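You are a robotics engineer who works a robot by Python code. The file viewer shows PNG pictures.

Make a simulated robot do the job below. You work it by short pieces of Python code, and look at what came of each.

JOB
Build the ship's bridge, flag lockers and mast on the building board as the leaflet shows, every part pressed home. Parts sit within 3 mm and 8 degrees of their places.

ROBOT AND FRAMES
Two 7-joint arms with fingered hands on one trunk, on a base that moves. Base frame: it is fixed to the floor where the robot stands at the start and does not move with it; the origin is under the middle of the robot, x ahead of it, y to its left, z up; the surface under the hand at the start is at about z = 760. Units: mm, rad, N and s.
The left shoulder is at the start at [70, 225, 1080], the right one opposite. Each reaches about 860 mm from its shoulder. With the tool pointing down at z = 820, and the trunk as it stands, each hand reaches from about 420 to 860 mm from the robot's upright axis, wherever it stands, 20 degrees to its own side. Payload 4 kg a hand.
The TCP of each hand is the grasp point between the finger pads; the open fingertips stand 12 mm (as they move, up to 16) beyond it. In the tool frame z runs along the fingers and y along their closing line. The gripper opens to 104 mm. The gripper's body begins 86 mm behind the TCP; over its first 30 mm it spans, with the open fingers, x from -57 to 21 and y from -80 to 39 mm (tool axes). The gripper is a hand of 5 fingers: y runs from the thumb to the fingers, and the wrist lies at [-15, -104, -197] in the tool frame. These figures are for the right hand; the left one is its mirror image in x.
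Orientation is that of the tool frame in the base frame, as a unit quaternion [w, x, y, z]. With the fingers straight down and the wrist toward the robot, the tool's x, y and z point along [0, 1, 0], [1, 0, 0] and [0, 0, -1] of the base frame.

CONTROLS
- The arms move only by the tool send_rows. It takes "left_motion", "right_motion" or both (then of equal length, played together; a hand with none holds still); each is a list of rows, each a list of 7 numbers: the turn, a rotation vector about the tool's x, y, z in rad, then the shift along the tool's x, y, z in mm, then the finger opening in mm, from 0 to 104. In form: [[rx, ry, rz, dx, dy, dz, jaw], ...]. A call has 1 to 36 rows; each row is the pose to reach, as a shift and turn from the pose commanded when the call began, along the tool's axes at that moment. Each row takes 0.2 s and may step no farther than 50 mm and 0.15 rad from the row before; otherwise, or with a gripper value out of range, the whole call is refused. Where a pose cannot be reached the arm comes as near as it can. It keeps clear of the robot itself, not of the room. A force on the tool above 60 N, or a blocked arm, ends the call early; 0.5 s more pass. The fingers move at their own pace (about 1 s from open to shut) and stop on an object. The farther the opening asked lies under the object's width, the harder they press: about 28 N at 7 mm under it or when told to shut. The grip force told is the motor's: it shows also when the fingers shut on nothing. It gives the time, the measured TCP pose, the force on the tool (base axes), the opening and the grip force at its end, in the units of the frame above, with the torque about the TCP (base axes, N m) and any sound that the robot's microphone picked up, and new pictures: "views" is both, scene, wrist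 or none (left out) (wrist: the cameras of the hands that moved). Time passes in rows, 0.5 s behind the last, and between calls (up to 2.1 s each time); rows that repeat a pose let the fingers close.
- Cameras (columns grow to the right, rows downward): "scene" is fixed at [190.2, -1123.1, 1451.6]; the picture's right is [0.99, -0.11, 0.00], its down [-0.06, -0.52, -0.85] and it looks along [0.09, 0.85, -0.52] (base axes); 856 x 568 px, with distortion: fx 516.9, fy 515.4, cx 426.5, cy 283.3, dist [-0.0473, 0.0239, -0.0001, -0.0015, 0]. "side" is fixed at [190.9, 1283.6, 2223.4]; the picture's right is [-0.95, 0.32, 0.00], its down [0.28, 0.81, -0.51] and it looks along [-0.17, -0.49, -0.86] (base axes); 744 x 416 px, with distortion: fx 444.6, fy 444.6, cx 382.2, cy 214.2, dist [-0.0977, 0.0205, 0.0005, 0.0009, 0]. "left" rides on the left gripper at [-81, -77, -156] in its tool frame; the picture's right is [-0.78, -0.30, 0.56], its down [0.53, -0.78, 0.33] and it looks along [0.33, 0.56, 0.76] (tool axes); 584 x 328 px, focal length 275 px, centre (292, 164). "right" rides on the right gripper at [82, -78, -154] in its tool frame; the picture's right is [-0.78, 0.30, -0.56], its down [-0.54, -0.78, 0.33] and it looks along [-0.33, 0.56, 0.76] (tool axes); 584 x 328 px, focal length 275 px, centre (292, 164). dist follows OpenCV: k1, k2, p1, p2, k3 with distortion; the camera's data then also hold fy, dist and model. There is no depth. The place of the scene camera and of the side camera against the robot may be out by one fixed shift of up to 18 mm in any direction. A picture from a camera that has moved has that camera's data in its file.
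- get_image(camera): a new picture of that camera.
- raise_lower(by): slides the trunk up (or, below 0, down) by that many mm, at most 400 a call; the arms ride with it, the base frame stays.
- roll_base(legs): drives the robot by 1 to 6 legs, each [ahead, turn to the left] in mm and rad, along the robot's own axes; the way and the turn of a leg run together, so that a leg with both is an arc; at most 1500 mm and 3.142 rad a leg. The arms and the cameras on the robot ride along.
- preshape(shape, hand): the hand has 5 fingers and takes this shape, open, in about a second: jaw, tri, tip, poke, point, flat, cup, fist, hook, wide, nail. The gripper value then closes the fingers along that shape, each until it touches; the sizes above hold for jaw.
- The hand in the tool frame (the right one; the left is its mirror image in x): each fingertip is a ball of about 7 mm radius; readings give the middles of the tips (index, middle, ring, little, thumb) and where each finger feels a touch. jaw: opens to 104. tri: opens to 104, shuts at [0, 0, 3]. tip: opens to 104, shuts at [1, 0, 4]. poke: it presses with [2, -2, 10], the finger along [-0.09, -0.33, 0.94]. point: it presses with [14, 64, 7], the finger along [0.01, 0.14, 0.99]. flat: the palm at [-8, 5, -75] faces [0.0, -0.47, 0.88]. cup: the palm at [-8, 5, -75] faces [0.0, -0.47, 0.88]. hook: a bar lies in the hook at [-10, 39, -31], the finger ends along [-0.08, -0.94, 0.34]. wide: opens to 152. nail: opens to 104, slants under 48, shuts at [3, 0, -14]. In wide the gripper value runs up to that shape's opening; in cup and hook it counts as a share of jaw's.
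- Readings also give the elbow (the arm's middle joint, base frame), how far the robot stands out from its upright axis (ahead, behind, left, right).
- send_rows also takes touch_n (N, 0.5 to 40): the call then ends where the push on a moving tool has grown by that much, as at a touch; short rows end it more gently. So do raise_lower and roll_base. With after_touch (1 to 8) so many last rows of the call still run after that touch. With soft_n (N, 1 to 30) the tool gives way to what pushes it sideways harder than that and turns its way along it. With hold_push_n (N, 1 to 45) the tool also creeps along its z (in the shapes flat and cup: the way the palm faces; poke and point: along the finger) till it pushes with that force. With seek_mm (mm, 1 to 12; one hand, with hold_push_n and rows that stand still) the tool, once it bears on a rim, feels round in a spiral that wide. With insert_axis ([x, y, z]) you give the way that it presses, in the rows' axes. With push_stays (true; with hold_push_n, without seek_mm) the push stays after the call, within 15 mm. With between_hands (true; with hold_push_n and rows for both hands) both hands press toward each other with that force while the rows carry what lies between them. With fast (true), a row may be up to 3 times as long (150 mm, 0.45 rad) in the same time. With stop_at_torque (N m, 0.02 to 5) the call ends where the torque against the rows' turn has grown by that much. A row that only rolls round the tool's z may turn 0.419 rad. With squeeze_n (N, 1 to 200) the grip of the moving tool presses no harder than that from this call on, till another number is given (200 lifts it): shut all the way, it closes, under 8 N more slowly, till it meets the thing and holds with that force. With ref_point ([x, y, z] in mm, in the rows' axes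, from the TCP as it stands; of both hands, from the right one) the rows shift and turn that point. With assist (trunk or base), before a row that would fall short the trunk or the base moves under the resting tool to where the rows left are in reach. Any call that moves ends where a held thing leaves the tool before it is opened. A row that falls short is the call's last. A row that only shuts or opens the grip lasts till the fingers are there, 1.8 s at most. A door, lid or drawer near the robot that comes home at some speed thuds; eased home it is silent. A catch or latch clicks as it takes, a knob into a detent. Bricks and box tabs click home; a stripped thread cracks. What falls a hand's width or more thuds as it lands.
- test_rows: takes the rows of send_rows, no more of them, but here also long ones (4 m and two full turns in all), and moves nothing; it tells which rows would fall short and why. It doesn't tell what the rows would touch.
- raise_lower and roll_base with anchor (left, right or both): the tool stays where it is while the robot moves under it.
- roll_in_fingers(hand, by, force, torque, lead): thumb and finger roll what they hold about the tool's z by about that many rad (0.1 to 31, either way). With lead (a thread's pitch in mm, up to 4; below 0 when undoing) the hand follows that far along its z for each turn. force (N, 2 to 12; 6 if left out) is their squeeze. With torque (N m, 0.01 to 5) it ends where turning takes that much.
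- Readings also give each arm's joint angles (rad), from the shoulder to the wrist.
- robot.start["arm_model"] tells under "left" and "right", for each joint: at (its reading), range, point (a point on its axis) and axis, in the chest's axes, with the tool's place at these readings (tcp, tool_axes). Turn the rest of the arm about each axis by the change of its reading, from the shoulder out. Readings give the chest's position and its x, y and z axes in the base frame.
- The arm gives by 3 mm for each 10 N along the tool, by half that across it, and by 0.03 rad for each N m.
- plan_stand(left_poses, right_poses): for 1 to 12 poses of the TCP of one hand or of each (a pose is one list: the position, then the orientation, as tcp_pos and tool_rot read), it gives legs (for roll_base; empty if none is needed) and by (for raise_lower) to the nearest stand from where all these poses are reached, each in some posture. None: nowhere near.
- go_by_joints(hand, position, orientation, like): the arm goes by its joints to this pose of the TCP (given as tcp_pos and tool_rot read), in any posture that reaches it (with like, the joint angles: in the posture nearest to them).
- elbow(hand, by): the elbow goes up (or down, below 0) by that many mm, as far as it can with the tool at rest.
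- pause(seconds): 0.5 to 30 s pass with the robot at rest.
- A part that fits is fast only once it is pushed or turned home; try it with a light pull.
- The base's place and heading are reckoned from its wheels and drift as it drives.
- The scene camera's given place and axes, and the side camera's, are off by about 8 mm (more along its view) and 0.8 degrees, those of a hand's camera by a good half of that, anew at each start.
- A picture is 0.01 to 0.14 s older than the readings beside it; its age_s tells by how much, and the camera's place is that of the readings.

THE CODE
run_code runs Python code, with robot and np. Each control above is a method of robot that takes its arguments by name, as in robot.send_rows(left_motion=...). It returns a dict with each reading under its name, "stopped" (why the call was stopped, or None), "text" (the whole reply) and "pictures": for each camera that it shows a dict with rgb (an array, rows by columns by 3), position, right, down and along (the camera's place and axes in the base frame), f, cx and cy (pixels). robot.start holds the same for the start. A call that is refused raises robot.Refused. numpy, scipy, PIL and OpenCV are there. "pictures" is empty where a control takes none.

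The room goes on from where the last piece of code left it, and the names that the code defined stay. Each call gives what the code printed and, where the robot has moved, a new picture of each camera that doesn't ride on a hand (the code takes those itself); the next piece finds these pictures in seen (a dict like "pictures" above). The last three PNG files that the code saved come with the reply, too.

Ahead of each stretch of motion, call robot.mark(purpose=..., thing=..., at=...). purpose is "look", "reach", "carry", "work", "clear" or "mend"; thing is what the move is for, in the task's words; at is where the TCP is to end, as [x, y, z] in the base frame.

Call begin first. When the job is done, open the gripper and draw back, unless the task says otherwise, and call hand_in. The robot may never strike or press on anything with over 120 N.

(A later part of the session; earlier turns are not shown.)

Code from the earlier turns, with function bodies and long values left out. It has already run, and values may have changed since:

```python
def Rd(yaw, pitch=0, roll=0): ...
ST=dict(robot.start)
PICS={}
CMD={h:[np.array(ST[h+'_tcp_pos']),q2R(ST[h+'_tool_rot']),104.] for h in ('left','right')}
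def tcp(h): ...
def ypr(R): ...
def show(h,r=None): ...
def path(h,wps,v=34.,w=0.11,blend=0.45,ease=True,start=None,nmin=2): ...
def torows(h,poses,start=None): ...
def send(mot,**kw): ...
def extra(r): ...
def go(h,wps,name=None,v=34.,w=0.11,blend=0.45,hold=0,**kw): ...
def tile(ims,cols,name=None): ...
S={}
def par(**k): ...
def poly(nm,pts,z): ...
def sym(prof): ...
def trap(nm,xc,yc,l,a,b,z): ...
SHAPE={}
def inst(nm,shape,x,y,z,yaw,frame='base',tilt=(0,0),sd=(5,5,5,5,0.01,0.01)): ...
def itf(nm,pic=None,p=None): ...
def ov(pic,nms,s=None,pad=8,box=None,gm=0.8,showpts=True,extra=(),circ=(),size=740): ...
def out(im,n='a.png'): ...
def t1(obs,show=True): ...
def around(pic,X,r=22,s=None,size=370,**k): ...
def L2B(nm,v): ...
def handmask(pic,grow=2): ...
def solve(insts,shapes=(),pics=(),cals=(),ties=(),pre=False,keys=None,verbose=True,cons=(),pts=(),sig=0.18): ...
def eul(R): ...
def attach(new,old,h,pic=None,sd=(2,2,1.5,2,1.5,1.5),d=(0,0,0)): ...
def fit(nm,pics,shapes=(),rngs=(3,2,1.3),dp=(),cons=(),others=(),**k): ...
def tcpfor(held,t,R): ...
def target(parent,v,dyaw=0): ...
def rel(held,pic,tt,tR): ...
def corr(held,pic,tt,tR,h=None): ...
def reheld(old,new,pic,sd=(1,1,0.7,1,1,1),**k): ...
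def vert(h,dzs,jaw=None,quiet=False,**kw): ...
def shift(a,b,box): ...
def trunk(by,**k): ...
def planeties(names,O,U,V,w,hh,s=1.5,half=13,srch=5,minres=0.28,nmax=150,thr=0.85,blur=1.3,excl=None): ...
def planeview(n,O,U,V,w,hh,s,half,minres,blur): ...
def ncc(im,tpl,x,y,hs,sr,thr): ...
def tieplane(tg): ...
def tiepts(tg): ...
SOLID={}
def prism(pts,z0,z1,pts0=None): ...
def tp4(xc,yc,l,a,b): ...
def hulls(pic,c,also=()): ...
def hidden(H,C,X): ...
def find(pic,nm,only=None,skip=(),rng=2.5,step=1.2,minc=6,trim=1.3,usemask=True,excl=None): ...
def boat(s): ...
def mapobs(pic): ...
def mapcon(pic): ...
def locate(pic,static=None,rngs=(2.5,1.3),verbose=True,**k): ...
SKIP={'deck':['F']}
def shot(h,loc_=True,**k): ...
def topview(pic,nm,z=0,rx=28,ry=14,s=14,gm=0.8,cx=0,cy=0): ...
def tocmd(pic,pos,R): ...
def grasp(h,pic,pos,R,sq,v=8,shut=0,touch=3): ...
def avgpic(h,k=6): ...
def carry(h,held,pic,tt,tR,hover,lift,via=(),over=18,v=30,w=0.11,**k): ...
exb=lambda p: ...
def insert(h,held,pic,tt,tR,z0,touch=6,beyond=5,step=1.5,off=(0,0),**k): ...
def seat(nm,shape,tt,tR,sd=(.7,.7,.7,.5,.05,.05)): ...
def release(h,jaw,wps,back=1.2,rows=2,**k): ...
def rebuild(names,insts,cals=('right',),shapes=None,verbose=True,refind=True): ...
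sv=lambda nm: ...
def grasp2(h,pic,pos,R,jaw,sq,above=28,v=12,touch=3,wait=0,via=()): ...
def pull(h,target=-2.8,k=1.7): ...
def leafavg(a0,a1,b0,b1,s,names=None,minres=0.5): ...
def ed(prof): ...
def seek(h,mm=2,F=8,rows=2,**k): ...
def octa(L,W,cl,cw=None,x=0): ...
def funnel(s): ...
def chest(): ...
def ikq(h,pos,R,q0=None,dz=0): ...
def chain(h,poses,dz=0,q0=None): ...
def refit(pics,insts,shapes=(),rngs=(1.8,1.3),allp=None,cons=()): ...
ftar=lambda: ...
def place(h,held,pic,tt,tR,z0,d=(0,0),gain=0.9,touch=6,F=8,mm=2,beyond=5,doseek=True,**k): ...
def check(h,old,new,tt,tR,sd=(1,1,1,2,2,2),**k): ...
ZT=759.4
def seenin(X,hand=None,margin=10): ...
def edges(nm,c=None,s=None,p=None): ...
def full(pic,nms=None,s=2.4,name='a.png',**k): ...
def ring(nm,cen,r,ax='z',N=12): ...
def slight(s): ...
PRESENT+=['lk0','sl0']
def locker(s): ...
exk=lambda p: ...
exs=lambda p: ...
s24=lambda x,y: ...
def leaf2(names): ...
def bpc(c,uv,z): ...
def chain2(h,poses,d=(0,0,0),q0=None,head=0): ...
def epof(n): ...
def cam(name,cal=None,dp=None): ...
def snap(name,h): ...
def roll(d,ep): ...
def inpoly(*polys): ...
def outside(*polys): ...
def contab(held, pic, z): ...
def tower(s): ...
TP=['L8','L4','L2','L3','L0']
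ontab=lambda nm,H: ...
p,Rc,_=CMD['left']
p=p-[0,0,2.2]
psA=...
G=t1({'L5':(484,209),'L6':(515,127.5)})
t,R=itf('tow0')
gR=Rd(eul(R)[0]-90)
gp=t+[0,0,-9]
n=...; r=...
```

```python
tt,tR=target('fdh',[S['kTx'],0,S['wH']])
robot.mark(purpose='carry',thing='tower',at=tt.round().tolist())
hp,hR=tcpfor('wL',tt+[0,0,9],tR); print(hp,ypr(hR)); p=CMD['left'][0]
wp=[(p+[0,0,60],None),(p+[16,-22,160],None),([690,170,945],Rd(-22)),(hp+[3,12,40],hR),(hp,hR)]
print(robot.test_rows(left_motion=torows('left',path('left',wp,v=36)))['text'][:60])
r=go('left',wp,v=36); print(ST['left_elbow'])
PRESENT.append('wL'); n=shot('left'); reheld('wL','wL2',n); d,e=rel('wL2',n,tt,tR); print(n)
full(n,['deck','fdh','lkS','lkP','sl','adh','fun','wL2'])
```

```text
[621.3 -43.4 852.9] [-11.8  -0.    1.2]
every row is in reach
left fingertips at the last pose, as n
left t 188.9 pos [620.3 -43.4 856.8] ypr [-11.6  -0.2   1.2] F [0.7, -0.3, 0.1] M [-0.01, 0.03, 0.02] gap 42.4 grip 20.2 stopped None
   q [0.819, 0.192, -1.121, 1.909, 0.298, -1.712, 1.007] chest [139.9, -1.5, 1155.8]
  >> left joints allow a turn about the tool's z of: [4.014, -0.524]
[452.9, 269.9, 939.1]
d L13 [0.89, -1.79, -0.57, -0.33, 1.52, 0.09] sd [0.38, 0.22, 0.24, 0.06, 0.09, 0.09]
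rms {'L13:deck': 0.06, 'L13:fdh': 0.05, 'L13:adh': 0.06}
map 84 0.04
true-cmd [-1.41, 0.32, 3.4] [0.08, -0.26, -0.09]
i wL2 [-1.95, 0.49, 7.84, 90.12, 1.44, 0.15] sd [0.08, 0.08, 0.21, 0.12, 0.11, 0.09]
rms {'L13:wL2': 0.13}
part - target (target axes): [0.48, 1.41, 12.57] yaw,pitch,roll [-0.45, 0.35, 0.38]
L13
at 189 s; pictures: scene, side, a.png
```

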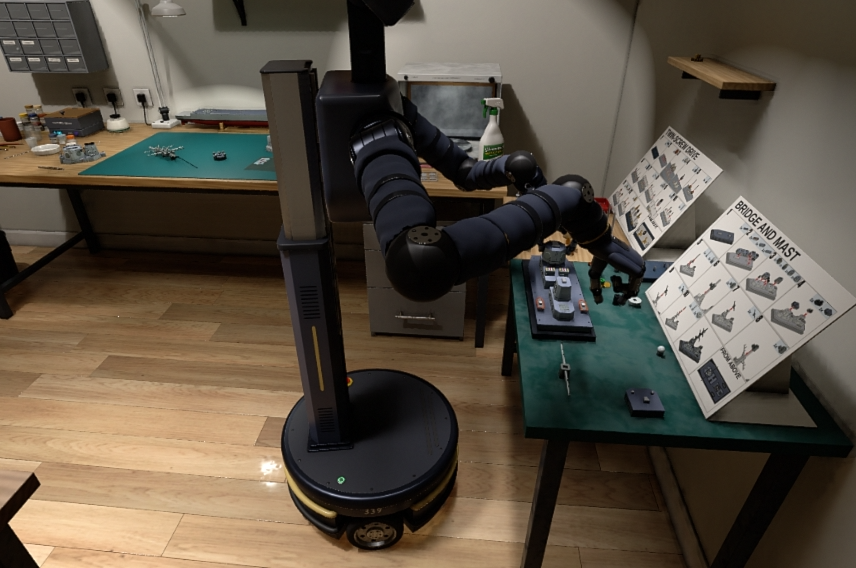

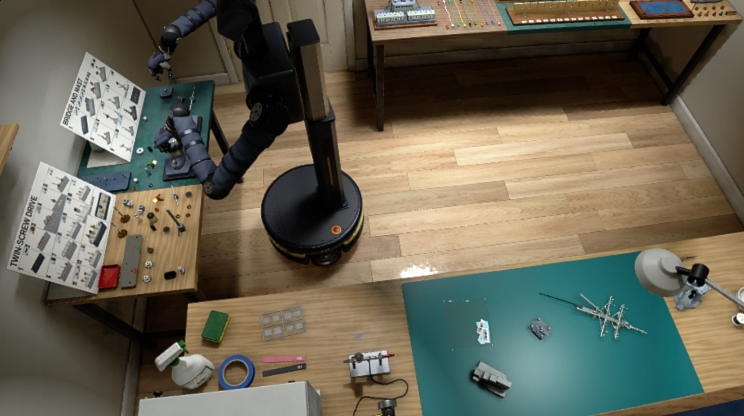

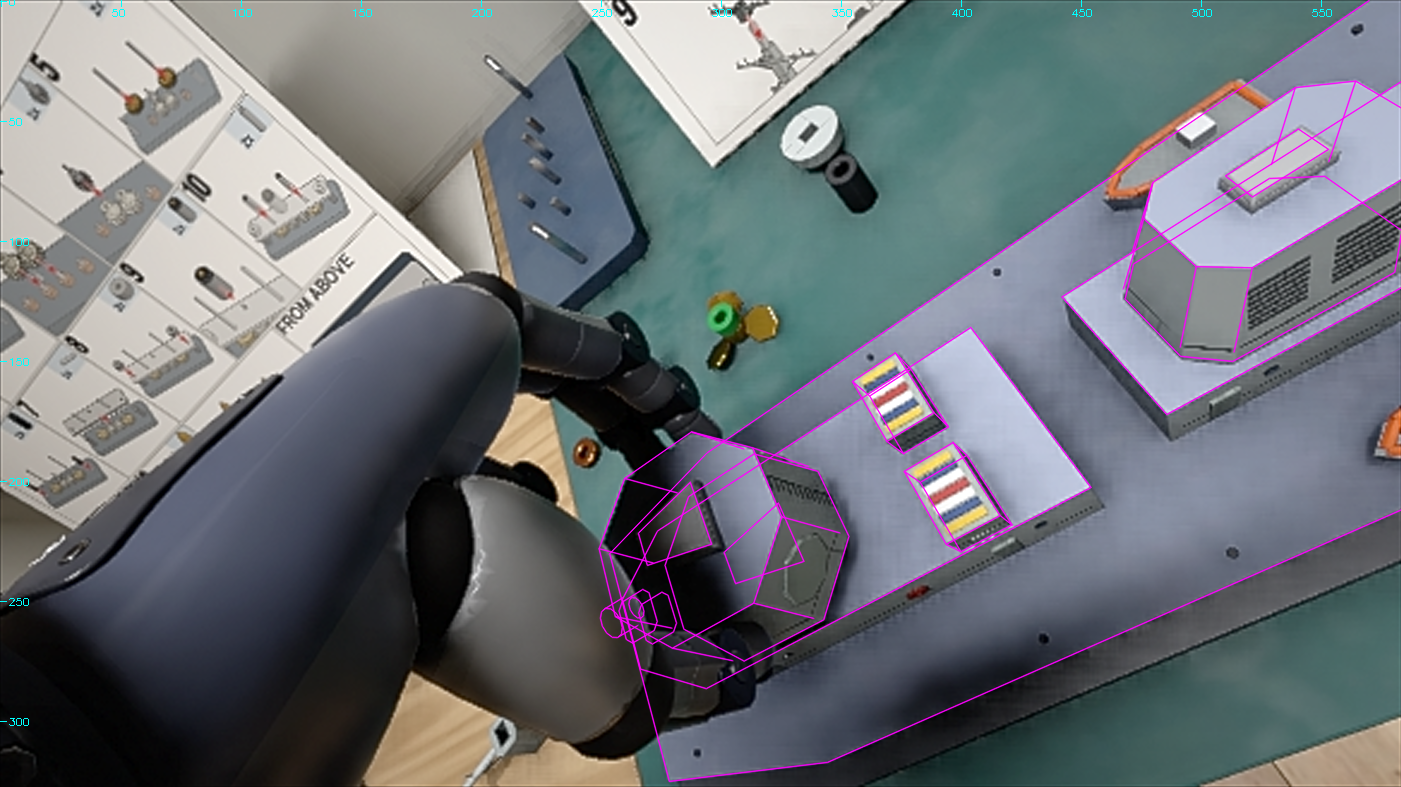

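```python
robot.mark(purpose='work',thing='tower',at=tt.round().tolist())
r=place('left','wL2','L13',tt,tR,8,d,touch=7,doseek=False)
n,d2,e2=check('left','wL2','wL3',tt,tR); print(n)
out(ov(n,['wL3','fdh'],box=(235,160,385,300),size=800,gm=0.7),'a.png')
```

```text
STOPPED: stopped in row 10 (left hand): the force on the tool changed by as much as was asked; the commanded pose now lies on the row's line, as far along as the tool got
left t 191.7 pos [621.4 -42.5 844. ] ypr [-11.1   0.    1.6] F [-0.1, 1.0, 1.6] M [-0.01, 0.01, 0.02] gap 42.1 grip 19.4 stopped stopped in row 10 (left hand): the force on the tool changed by as much as was asked; the commanded pose now lies on the row's line, as far along as the tool got
   q [0.801, 0.188, -1.138, 1.887, 0.264, -1.689, 1.014] chest [139.5, -1.2, 1155.8]
  >> left joints allow a turn about the tool's z of: [3.84, -0.524]
  >> heard: snap
  >> stopped in row 10 (left hand): the force on the tool changed by as much as was asked; the commanded pose now lies on the row's line, as far along as the tool got
by the readings the part is -0.2 above its seat
i wL3 [-2.43, 0.85, 8.0, 90.29, 1.83, -0.02] sd [0.08, 0.08, 0.21, 0.12, 0.1, 0.1]
rms {'L14:wL3': 0.1}
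part - target (target axes): [-0.36, -0.01, 0.43] yaw,pitch,roll [0.24, 0.25, -0.18]
L14
at 192 s; pictures: scene, side, a.png
```

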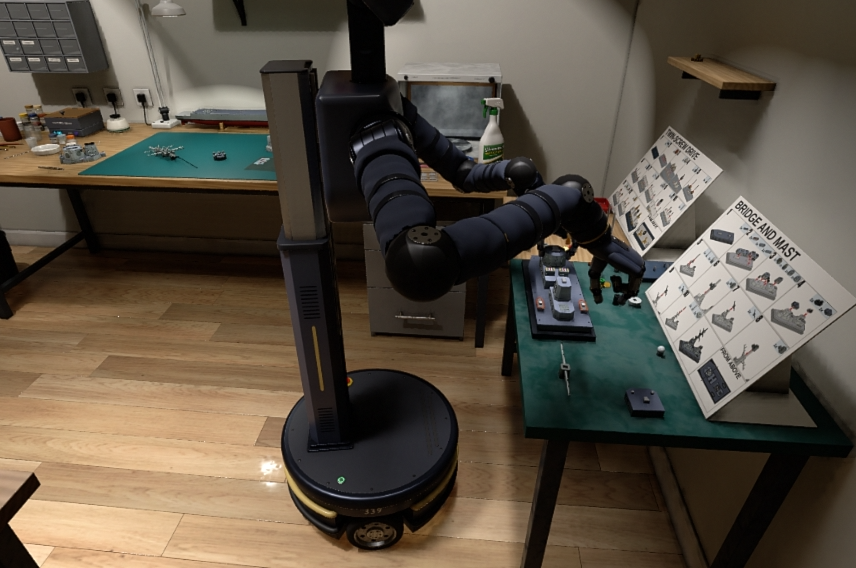

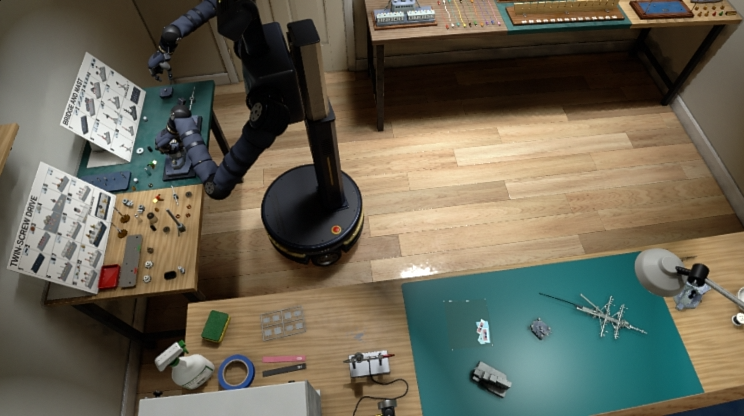

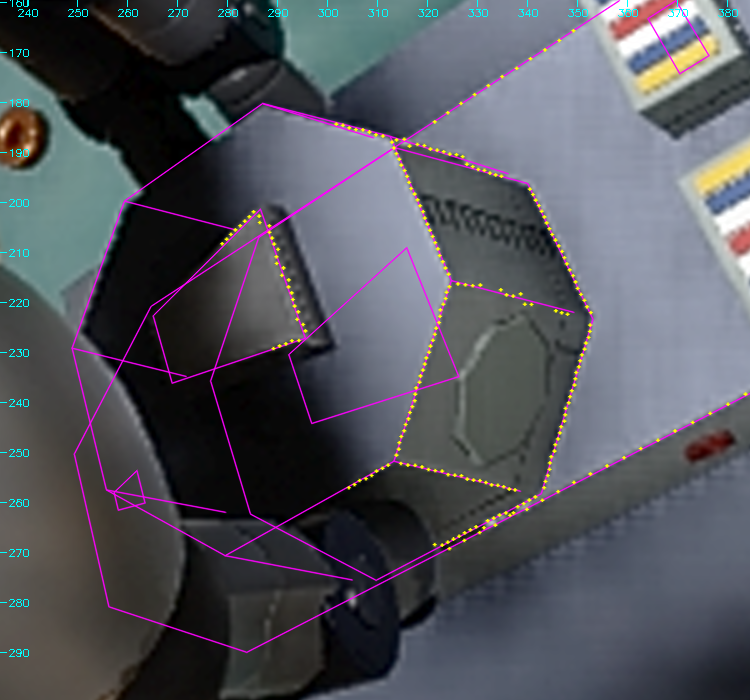

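```python
r=pull('left',-3.0)
seat('tow','tow',tt,tR); SKIP['fdh'].append('T'); print(PRESENT)
X=[709,458.5,770]; ps=seenin(X); print(ps)
tile([around(p,X,34,size=460,gm=0.45) for p in ps[:6]],3,'a.png')
X=[653,-484,772]; ps=seenin(X); print(ps)
tile([around(p,X,46,size=460,gm=0.7) for p in ps[:6]],3,'b.png')
```

```text
left t 192.5 pos [621.3 -42.3 844.4] F [1.2, 0.5, -3.4] mean [0.71, -0.63, -3.28] M [-0.01, -0.03, -0.01] gap 41.9 grip 20.5
['deck', 'fdh', 'boatP', 'boatS', 'adh', 'fun', 'lkS', 'sl', 'lkP', 'tow']
['L3', 'L0', 'R37', 'R36']
['R41', 'R40', 'R5', 'R31', 'R51', 'R49', 'L10', 'L9']
at 193 s; pictures: scene, side, a.png, b.png
```

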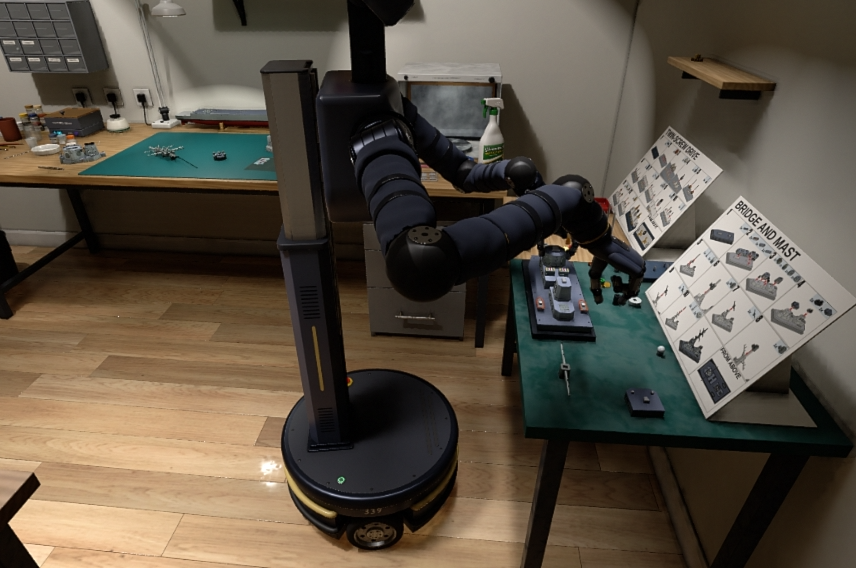

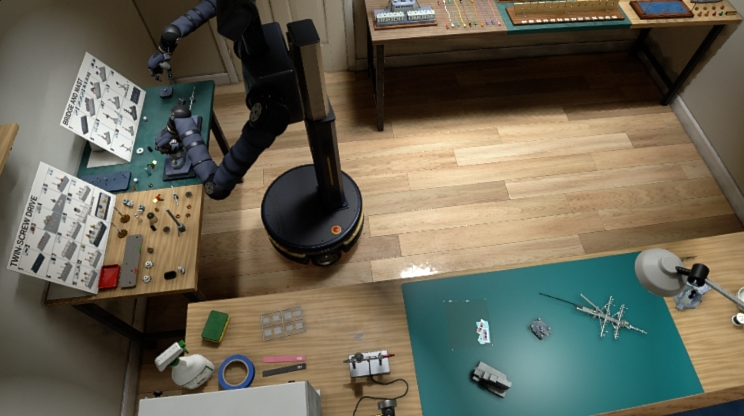

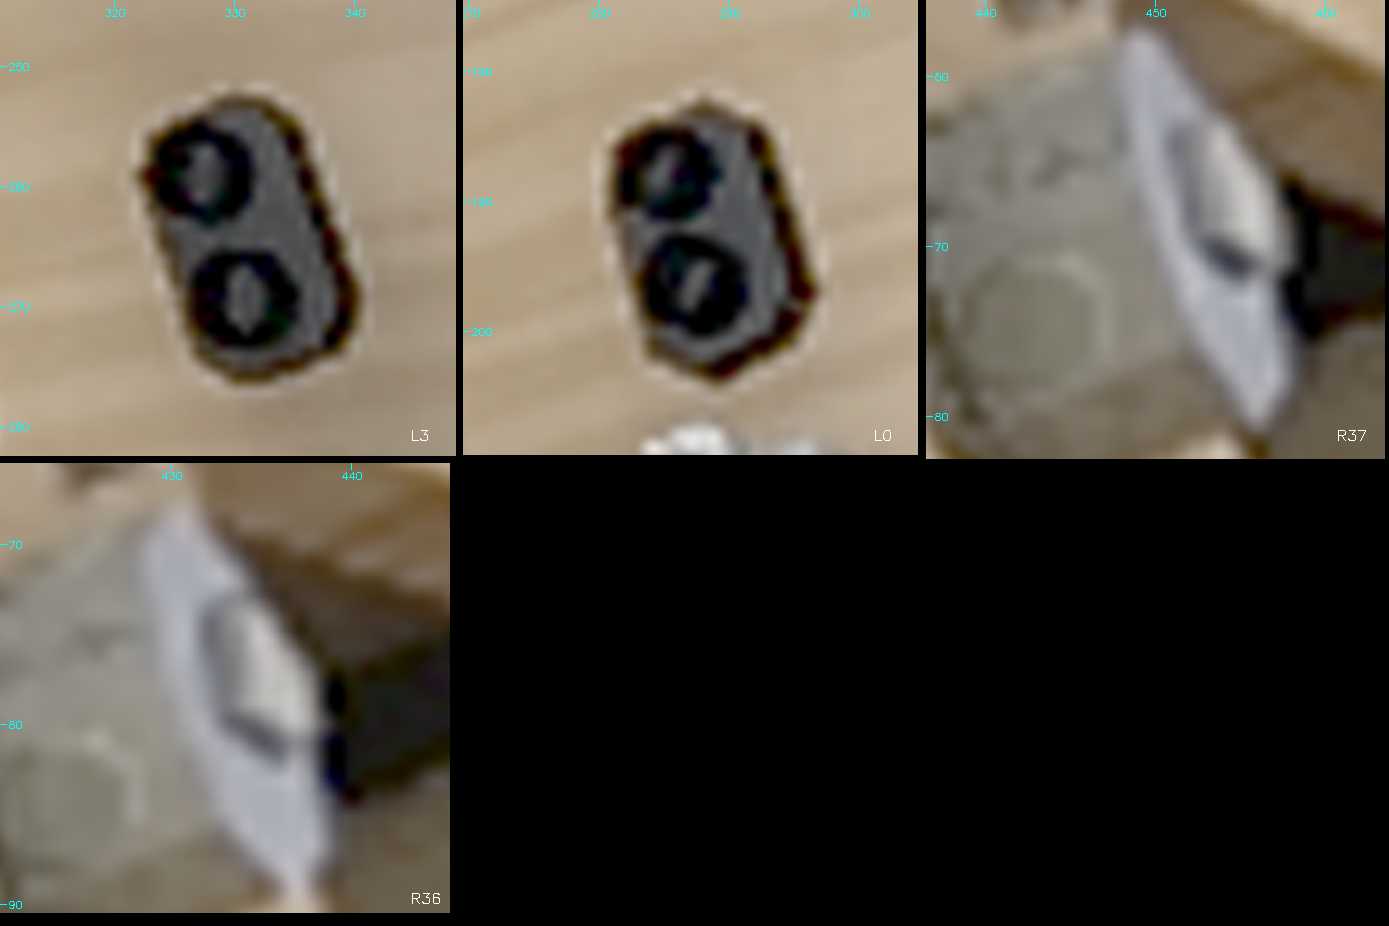

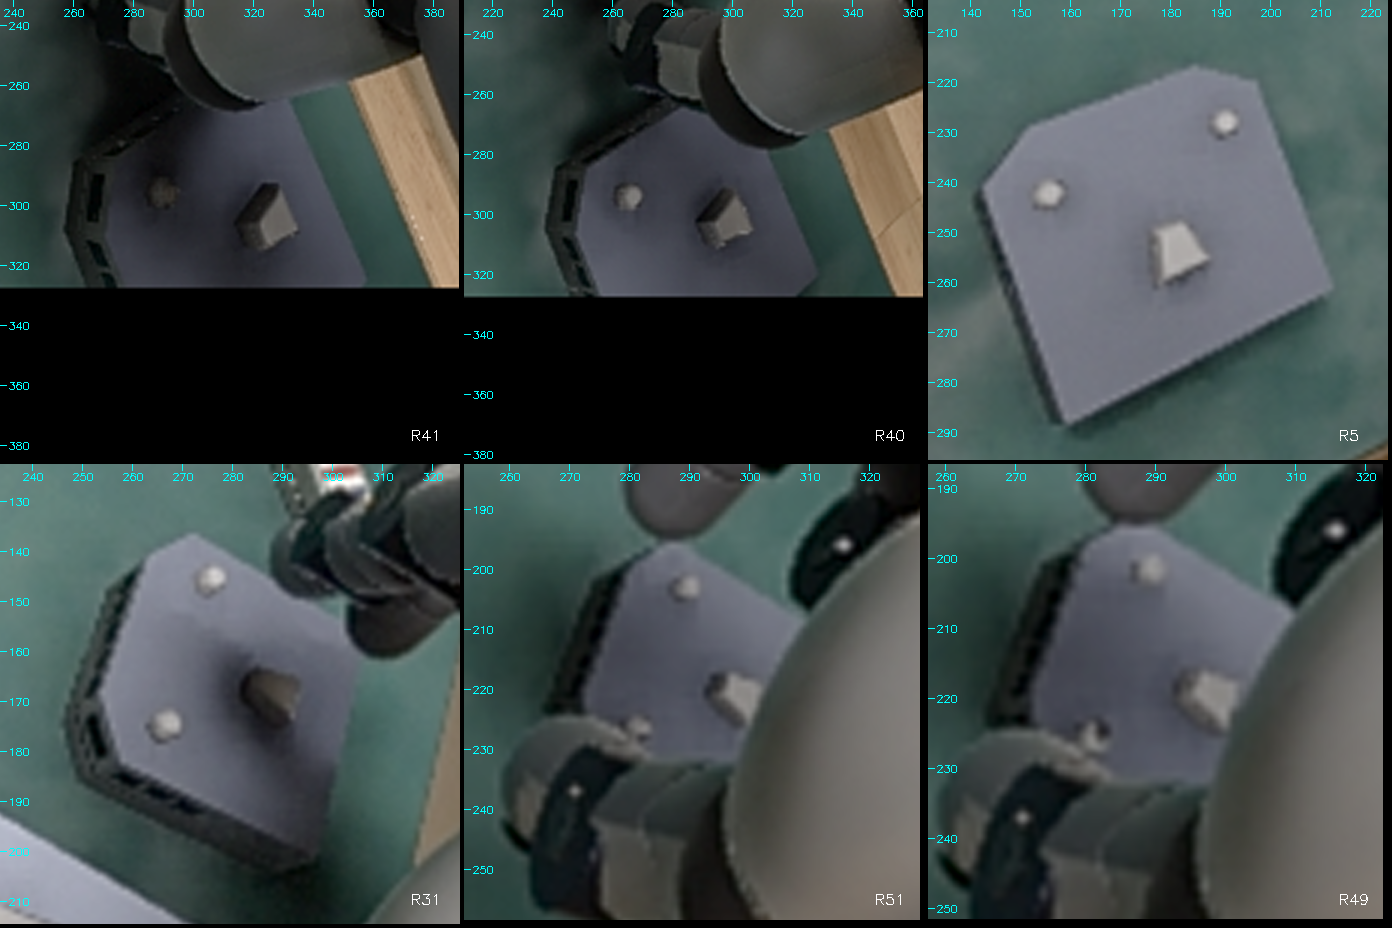

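```python
par(gL=56,gW=56,gcl=9,gcw=9,gH=(17,2),gB=(0.5,1.5),kMx=-7.5,kMl=10,kMa=9,kMb=5,kMh=(5.5,1),gpx=13.6,gpy=18,gpr=(2.2,.5),gph=(4.3,.6))
def gout(s,e=0): return sym([(-s['gL']/2-e,s['gW']/2+e),(s['gL']/2-s['gcl']+e*.41,s['gW']/2+e),(s['gL']/2+e,s['gW']/2-s['gcw']+e*.41)])
def bridge(s):
    T=gout(s); B=gout(s,s['gB'])
    return {**poly('t',T,0),**poly('f',B,-s['gH']),**trap('M',s['kMx'],0,s['kMl'],s['kMa'],s['kMb'],s['kMh']),
            **ring('cp',(s['gpx'],s['gpy'],s['gph']),s['gpr'],N=8),**ring('cs',(s['gpx'],-s['gpy'],s['gph']),s['gpr'],N=8)}
SHAPE['brg']=bridge
SOLID['brg']=lambda s:[prism(gout(s),-s['gH'],0,gout(s,s['gB']))]
inst('brg0','brg',653,-484,776,80)
BP=['R41','R40','R5','R31','R51','R49','L10','L9']
sh=['gL','gW','gcl','gcw','kMx','kMl','kMa','kMb','kMh','gpx','gpy','gpr','gph']
fit('brg0',BP,sh,only=['t','M','c'],rngs=(3,2,1.3),minc=4)
fit('brg0',BP,sh+['gH','gB'],rngs=(2.5,1.3),cons=[ontab('brg0','gH')],minc=4)
tile([ov(p,['brg0'],size=440,gm=0.6) for p in BP[:4]+BP[6:]],3,'a.png')
par(cL=42,cW=28,cc=6,cH=(10,2),cpx=10,cpr=7,cph=(8,3),cpi=4.5)
def cap(s):
    O=octa(s['cL'],s['cW'],s['cc'])
    return {**poly('t',O,0),**poly('f',O,-s['cH']),**ring('ca',(s['cpx'],0,s['cph']),s['cpr']),**ring('cb',(-s['cpx'],0,s['cph']),s['cpr'])}
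SHAPE['cap']=cap
SOLID['cap']=lambda s:[prism(octa(s['cL'],s['cW'],s['cc']),-s['cH'],0)]+[prism([(x+s['cpr']*np.cos(t),s['cpr']*np.sin(t)) for t in np.arange(12)*np.pi/6],0,s['cph']) for x in (s['cpx'],-s['cpx'])]
a=t1({'L3':(327.2,259),'L0':(285,188)}); b=t1({'L3':(330.8,269.4),'L0':(287.4,196.6)}); print(np.degrees(np.arctan2(*(a-b)[1::-1])))
inst('cap0','cap',*((a+b)/2)[:2],ZT+10,np.degrees(np.arctan2(*(a-b)[1::-1])))
fit('cap0',['L3','L0'],['cL','cW','cc','cH','cpx','cpr','cph'],cons=[ontab('cap0','cH')],minc=4)
tile([ov(p,['cap0'],size=440,gm=0.5) for p in ['L3','L0']],2,'b.png')
```

```text
i brg0 [653.6, -481.97, 777.14, 80.44, 0.0, 0.0] sd [0.02, 0.03, 0.04, 0.08, 0.01, 0.01]
gL=56.2(0.1) gW=57.6(0.1) gcl=8.2(0.1) gcw=11.8(0.1) kMx=-6.5(0.1) kMl=9.2(0.1) kMa=9.1(0.2) kMb=4.6(0.2) kMh=6.1(0.1) gpx=13.7(0.1) gpy=18.3(0.1) gpr=2.1(0.0) gph=3.5(0.1) 
rms {'R41:brg0': 0.32, 'R40:brg0': 0.16, 'R5:brg0': 0.21, 'R31:brg0': 0.17, 'R51:brg0': 0.1, 'R49:brg0': 0.08, 'L10:brg0': 0.06, 'L9:brg0': 0.07}
i brg0 [653.57, -481.93, 777.19, 80.46, 0.0, 0.01] sd [0.02, 0.03, 0.04, 0.06, 0.01, 0.01]
gL=56.2(0.1) gW=57.5(0.1) gcl=8.1(0.1) gcw=11.6(0.1) kMx=-6.8(0.1) kMl=8.8(0.1) kMa=9.1(0.2) kMb=4.8(0.2) kMh=6.0(0.1) gpx=13.7(0.1) gpy=18.4(0.1) gpr=2.1(0.0) gph=3.6(0.1) gH=18.1(0.1) gB=-0.3(0.0) 
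rms {'R41:brg0': 0.24, 'R40:brg0': 0.16, 'R5:brg0': 0.18, 'R31:brg0': 0.14, 'R51:brg0': 0.1, 'R49:brg0': 0.11, 'L10:brg0': 0.13, 'L9:brg0': 0.14}
[721.  460.3 770.1] err 0.08
[700.7 461.  770.7] err 0.01
-2.154909270743686
i cap0 [711.32, 461.47, 759.91, -3.05, -0.0, 0.0] sd [0.11, 0.13, 0.32, 0.39, 0.01, 0.01]
cL=43.5(0.2) cW=31.7(0.2) cc=7.0(0.2) cH=0.4(0.3) cpx=10.3(0.1) cpr=7.2(0.1) cph=16.2(0.3) 
rms {'L3:cap0': 0.11, 'L0:cap0': 0.16}
at 193 s; pictures: a.png, b.png
```

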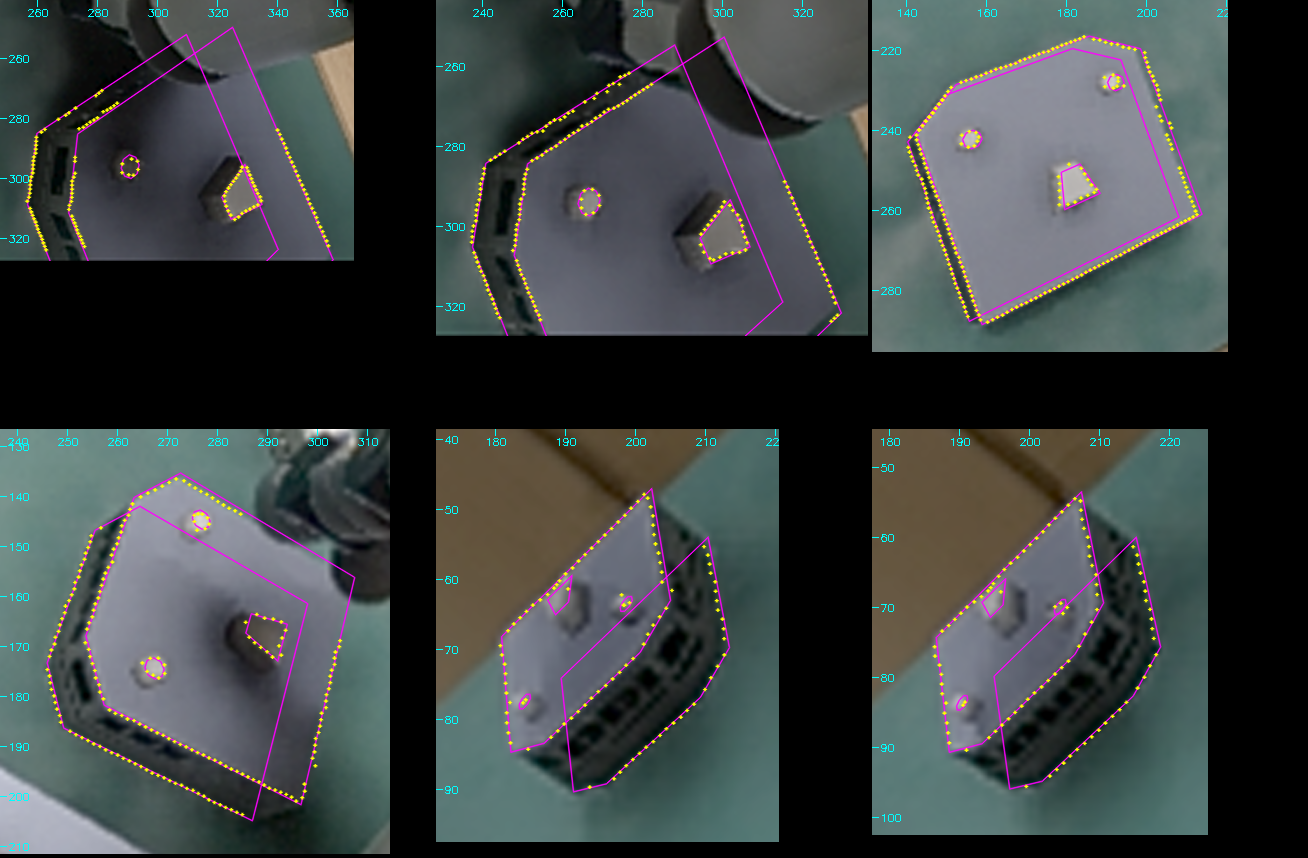

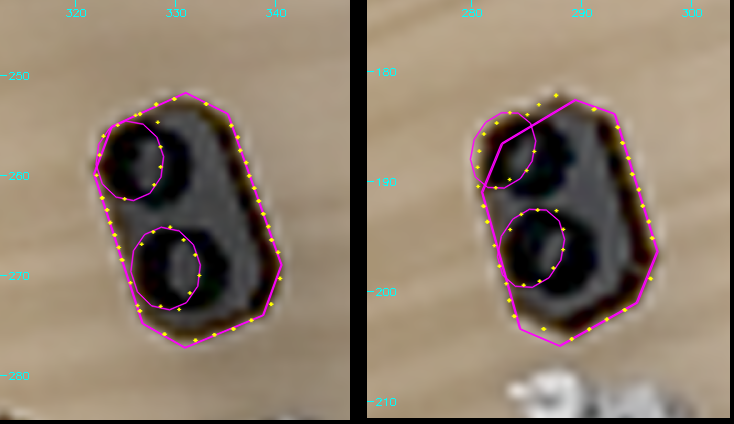

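```python
par(gWa=56.5)
def gout(s,e=0): return sym([(-s['gL']/2-e,s['gWa']/2+e),(s['gL']/2-s['gcl']+e*.41,s['gW']/2+e),(s['gL']/2+e,s['gW']/2-s['gcw']+e*.41)])
fit('brg0',BP,sh+['gH','gB','gWa'],rngs=(2,1.3),cons=[ontab('brg0','gH')],minc=4)
tile([ov(p,['brg0'],size=640,gm=0.6) for p in ['R5','R31']],2,'a.png')
j=CMD['left'][2]
for y0,y1 in [(-93,-11),(-3,-101)]:
    P_=[(np.array([700,300,945.]),Rd(y0),0),(np.array([711,461,860.]),Rd(y0),0),(np.array([711,461,773.]),Rd(y0),0),(np.array([711,420,945.]),Rd(y0),0),(np.array([640,0,945.]),Rd(y1),0),(np.array([591,-190,900.]),Rd(y1),0),(np.array([591,-190,862.]),Rd(y1),0)]
    print(robot.test_rows(left_motion=torows('left',P_))['text'][:300]); chain2('left',[tcp('left')]+[p[:2] for p in P_])
```

```text
i brg0 [653.52, -481.91, 777.23, 80.36, 0.0, 0.01] sd [0.02, 0.03, 0.04, 0.06, 0.01, 0.01]
gL=56.2(0.1) gW=58.0(0.1) gcl=8.3(0.1) gcw=11.9(0.1) kMx=-6.8(0.1) kMl=8.9(0.1) kMa=9.2(0.2) kMb=4.8(0.2) kMh=5.9(0.1) gpx=13.7(0.1) gpy=18.4(0.1) gpr=2.1(0.0) gph=3.5(0.1) gH=18.2(0.1) gB=-0.3(0.0) gWa=56.8(0.1) 
rms {'R41:brg0': 0.23, 'R40:brg0': 0.18, 'R5:brg0': 0.17, 'R31:brg0': 0.12, 'R51:brg0': 0.1, 'R49:brg0': 0.12, 'L10:brg0': 0.11, 'L9:brg0': 0.17}
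left hand would fall short: row 3 (row 3: joint 4 at its end (1 is at the shoulder); short by 22.0 mm and 0.0 rad; another posture of the arm reaches the last pose; with assist the robot looks for a place from which the rows are in reach)
left fingertips at the last pose, as now bent (base frame): [
   [621. -42. 844.] [-11.   0.   2.] err 0 margin 0.36 [0.91, 0.24, -1.25, 1.89, 0.36, -1.65, 1.14] elbow [471. 283. 962.]
   [700. 300. 945.] [-93.  -0.   0.] err 0 margin 0.43 [1.24, 0.9, -1.05, 1.26, 1.92, -1.57, -1.28] elbow [ 421.  470. 1094.]
   [711. 461. 860.] [-93.  -0.   0.] err 0 margin 0.32 [1.33, 0.8, -1.36, 0.49, 2.06, -1.68, -1.96] elbow [ 447.  447. 1101.]
   [711. 461. 773.] [-93.  -0.   0.] err 6 margin 0.09 [1.21, 0.61, -1.25, 0.13, 1.97, -1.64, -2.19] elbow [ 475.  397. 1062.]
   [711. 420. 945.] [-93.  -0.   0.] err 0 margin 0.34 [1.48, 0.92, -1.43, 0.83, 2.13, -1.67, -1.68] elbow [ 425.  474. 1140.]
   [640.   0. 945.] [-11.  -0.   0.] err 0 margin 0.52 [1.49, 0.43, -1.53, 2.0, 0.87, -1.48, 1.39] elbow [ 517.  344. 1133.]
   [ 591. -190.  900.] [-11.  -0.   0.] err 0 margin 0.24 [1.53, -0.17, -1.71, 1.6, 0.88, -1.47, 1.66] elbow [ 532.  150. 1140.]
   [ 591. -190.  862.] [-11.  -0.   0.] err 0 margin 0.24 [1.38, -0.16, -1.7, 1.57, 0.74, -1.48, 1.62] elbow [ 526.  151. 1093.]
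every row is in reach
left fingertips at the last pose, as now bent (base frame): [[578.0, -214.0, 861.0], [594.0, -217.0, 862.0], [617.0, -189.0, 930.0], [628.0, -190.0, 936.0], [598.0, -157.0, 862.0]]
   [621. -42. 844.] [-11.   0.   2.] err 0 margin 0.36 [0.91, 0.24, -1.25, 1.89, 0.36, -1.65, 1.14] elbow [471. 283. 962.]
   [700. 300. 945.] [-3. -0.  0.] err 0 margin 0.59 [1.27, 1.15, -1.24, 1.93, 1.04, -1.17, 0.77] elbow [ 357.  517. 1116.]
   [711. 461. 860.] [-3. -0.  0.] err 0 margin 0.96 [1.09, 1.3, -1.27, 1.56, 1.28, -0.77, 0.28] elbow [ 307.  537. 1112.]
   [711. 461. 773.] [-3. -0.  0.] err 0 margin 1.08 [0.93, 1.21, -1.29, 1.43, 1.21, -0.59, 0.29] elbow [ 320.  526. 1080.]
   [711. 420. 945.] [-3. -0.  0.] err 0 margin 0.81 [1.18, 1.29, -1.14, 1.7, 1.25, -1.03, 0.38] elbow [ 313.  536. 1123.]
   [640.   0. 945.] [-101.   -0.    0.] err 0 margin 0.72 [1.31, 0.46, -1.24, 1.57, 1.75, -1.29, -0.73] elbow [ 505.  353. 1083.]
   [ 591. -190.  900.] [-101.   -0.    0.] err 0 margin 0.40 [1.31, 0.0, -1.42, 1.35, 1.58, -1.08, -0.51] elbow [ 530.  204. 1075.]
   [ 591. -190.  862.] [-101.   -0.    0.] err 0 margin 0.40 [1.27, -0.0, -1.47, 1.32, 1.57, -1.02, -0.55] elbow [ 525.  204. 1059.]
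at 193 s; pictures: scene, side, a.png
```

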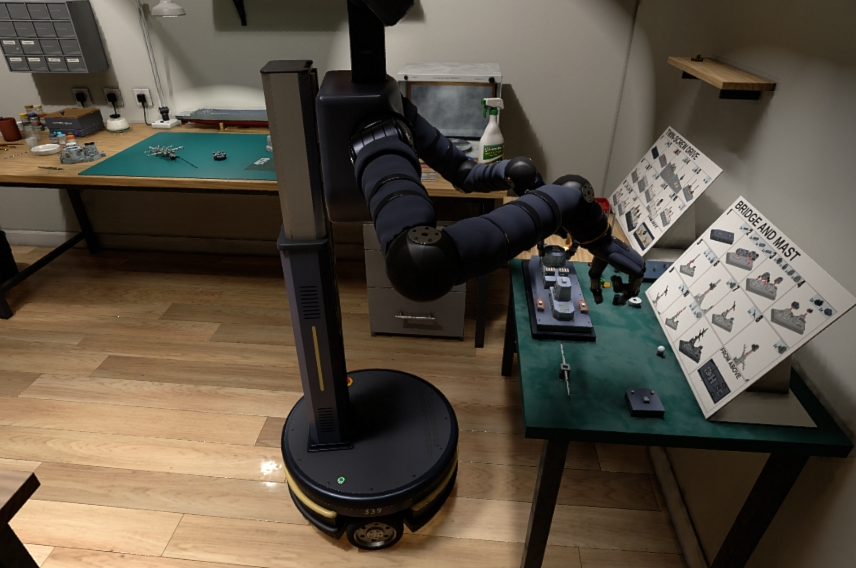

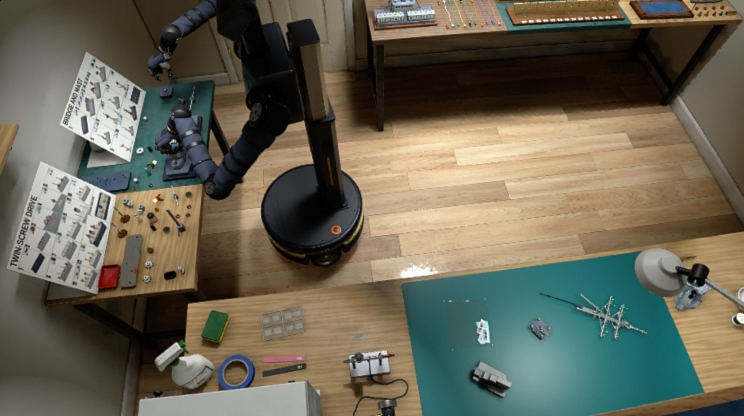

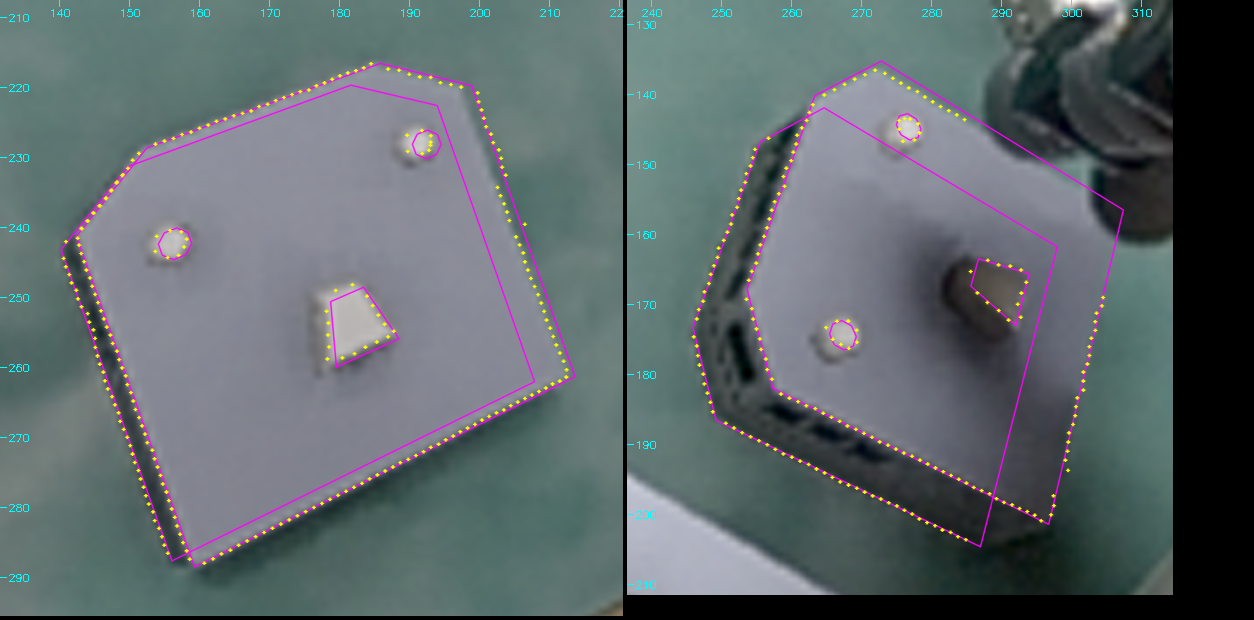

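```python
for y0,y1 in [(87,-11)]:
    P_=[(np.array([680,200,945.]),Rd(25),0),(np.array([711,440,930.]),Rd(y0),0),(np.array([711,461,860.]),Rd(y0),0),(np.array([711,461,773.]),Rd(y0),0),(np.array([711,420,945.]),Rd(y0),0),(np.array([640,0,945.]),Rd(y1),0),(np.array([591,-190,900.]),Rd(y1),0),(np.array([591,-190,862.]),Rd(y1),0)]
    print(robot.test_rows(left_motion=torows('left',P_))['text'][:400]); chain2('left',[tcp('left')]+[p[:2] for p in P_])
for ro in (6,8,10):
    y0=-93;P_=[(np.array([700,300,945.]),Rd(y0,0,ro),0),(np.array([711,461,860.]),Rd(y0,0,ro),0),(np.array([711,461,773.]),Rd(y0,0,ro),0)]
    print(ro,robot.test_rows(left_motion=torows('left',P_))['text'][:130])
X=[665,459,778]; ps=seenin(X); print(ps)
tile([around(p,X,34,size=460,gm=0.7) for p in ps[:3]],3,'a.png')
```

```text
every row is in reach
left fingertips at the last pose, as now bent (base frame): [[615.0, -202.0, 861.0], [619.0, -185.0, 862.0], [591.0, -163.0, 930.0], [592.0, -152.0, 936.0], [558.0, -182.0, 862.0]]
   [621. -42. 844.] [-11.   0.   2.] err 0 margin 0.36 [0.91, 0.24, -1.25, 1.89, 0.36, -1.65, 1.14] elbow [471. 283. 962.]
   [680. 200. 945.] [25. -0.  0.] err 0 margin 0.48 [1.67, 0.81, -1.73, 2.03, 0.95, -1.52, 1.69] elbow [ 450.  450. 1176.]
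   [711. 440. 930.] [87. -0.  0.] err 0 margin 0.33 [1.77, 0.93, -1.96, 1.51, 1.15, -1.67, 2.09] elbow [ 421.  476. 1191.]
   [711. 461. 860.] [87. -0.  0.] err 0 margin 0.43 [1.56, 0.94, -1.86, 1.44, 1.03, -1.58, 2.09] elbow [ 419.  479. 1148.]
   [711. 461. 773.] [87. -0.  0.] err 0 margin 0.53 [1.29, 0.88, -1.72, 1.31, 0.9, -1.48, 2.12] elbow [ 426.  466. 1091.]
   [711. 420. 945.] [87. -0.  0.] err 0 margin 0.30 [1.82, 0.89, -1.98, 1.53, 1.19, -1.71, 2.13] elbow [ 427.  469. 1202.]
   [640.   0. 945.] [-11.  -0.   0.] err 0 margin 0.52 [1.72, 0.42, -1.78, 2.0, 0.98, -1.3, 1.52] elbow [ 517.  339. 1198.]
   [ 591. -190.  900.] [-11.  -0.   0.] err 0 margin 0.23 [1.54, -0.17, -1.72, 1.6, 0.88, -1.46, 1.66] elbow [ 532.  149. 1142.]
   [ 591. -190.  862.] [-11.  -0.   0.] err 0 margin 0.24 [1.38, -0.16, -1.7, 1.57, 0.74, -1.48, 1.62] elbow [ 526.  151. 1093.]
6 every row is in reach
left fingertips at the last pose, as now bent (base frame): [[699.0, 436.0, 771.0], [716.0, 435.0, 774.0], [
8 every row is in reach
left fingertips at the last pose, as now bent (base frame): [[699.0, 436.0, 771.0], [716.0, 435.0, 774.0], [
10 every row is in reach
left fingertips at the last pose, as now bent (base frame): [[699.0, 436.0, 771.0], [716.0, 435.0, 775.0], [
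['L3', 'L0', 'R37', 'R36']
at 193 s; pictures: scene, side, a.png
```

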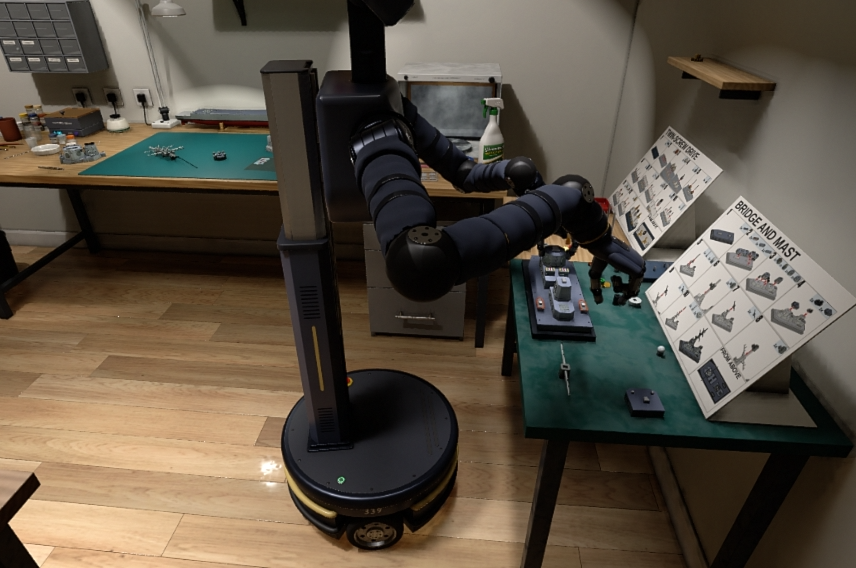

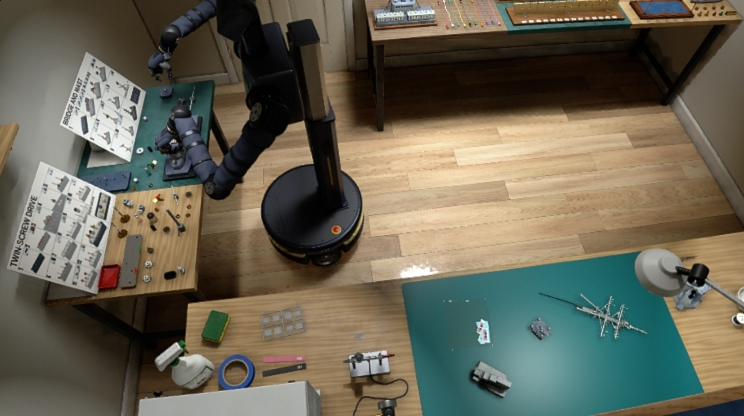

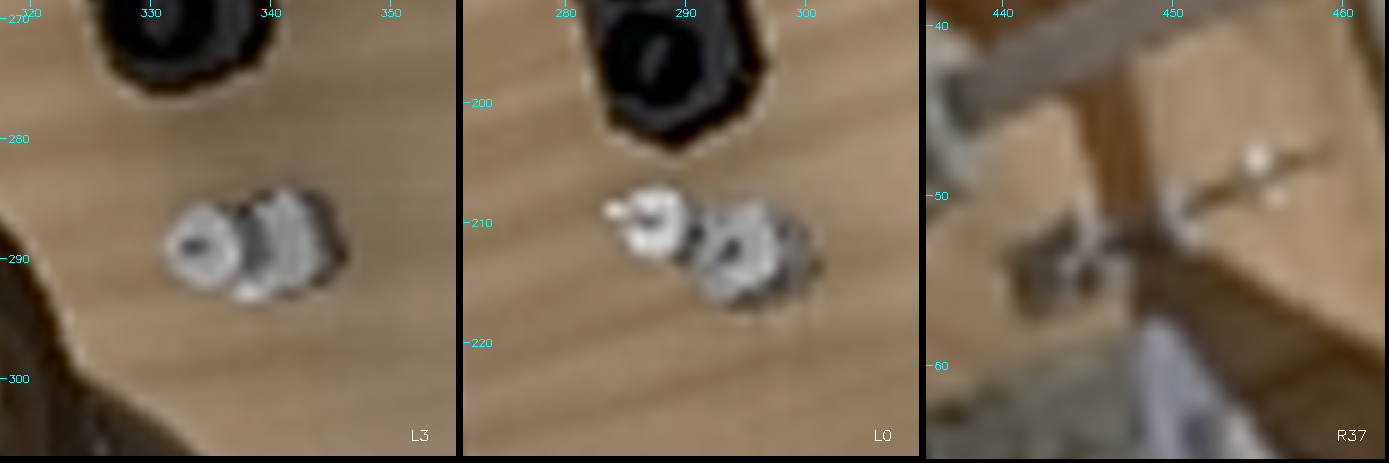

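```python
t1({'L0':(283.8,209),'L3':(333.3,289),'R37':(459.3,47)})
X=[650,280,775]; ps=seenin(X,margin=2); print(ps)
tile([around(p,X,42,size=460,gm=0.7) for p in ['L12','L11','L8','L4','L3','L0']],3,'a.png')
X=[647,280,900]; ps=seenin(X); print(ps)
tile([around(p,X,16,size=460,gm=0.7) for p in ps[:6]],3,'b.png')
```

```text
[663.1 457.6 803.1] err 0.99
['L12', 'L11', 'L5', 'L8', 'L4', 'L2', 'L3', 'L0', 'R37', 'R36']
['L11', 'L8', 'L4', 'L2', 'L3', 'L0', 'R37', 'R36']
at 193 s; pictures: a.png, b.png
```

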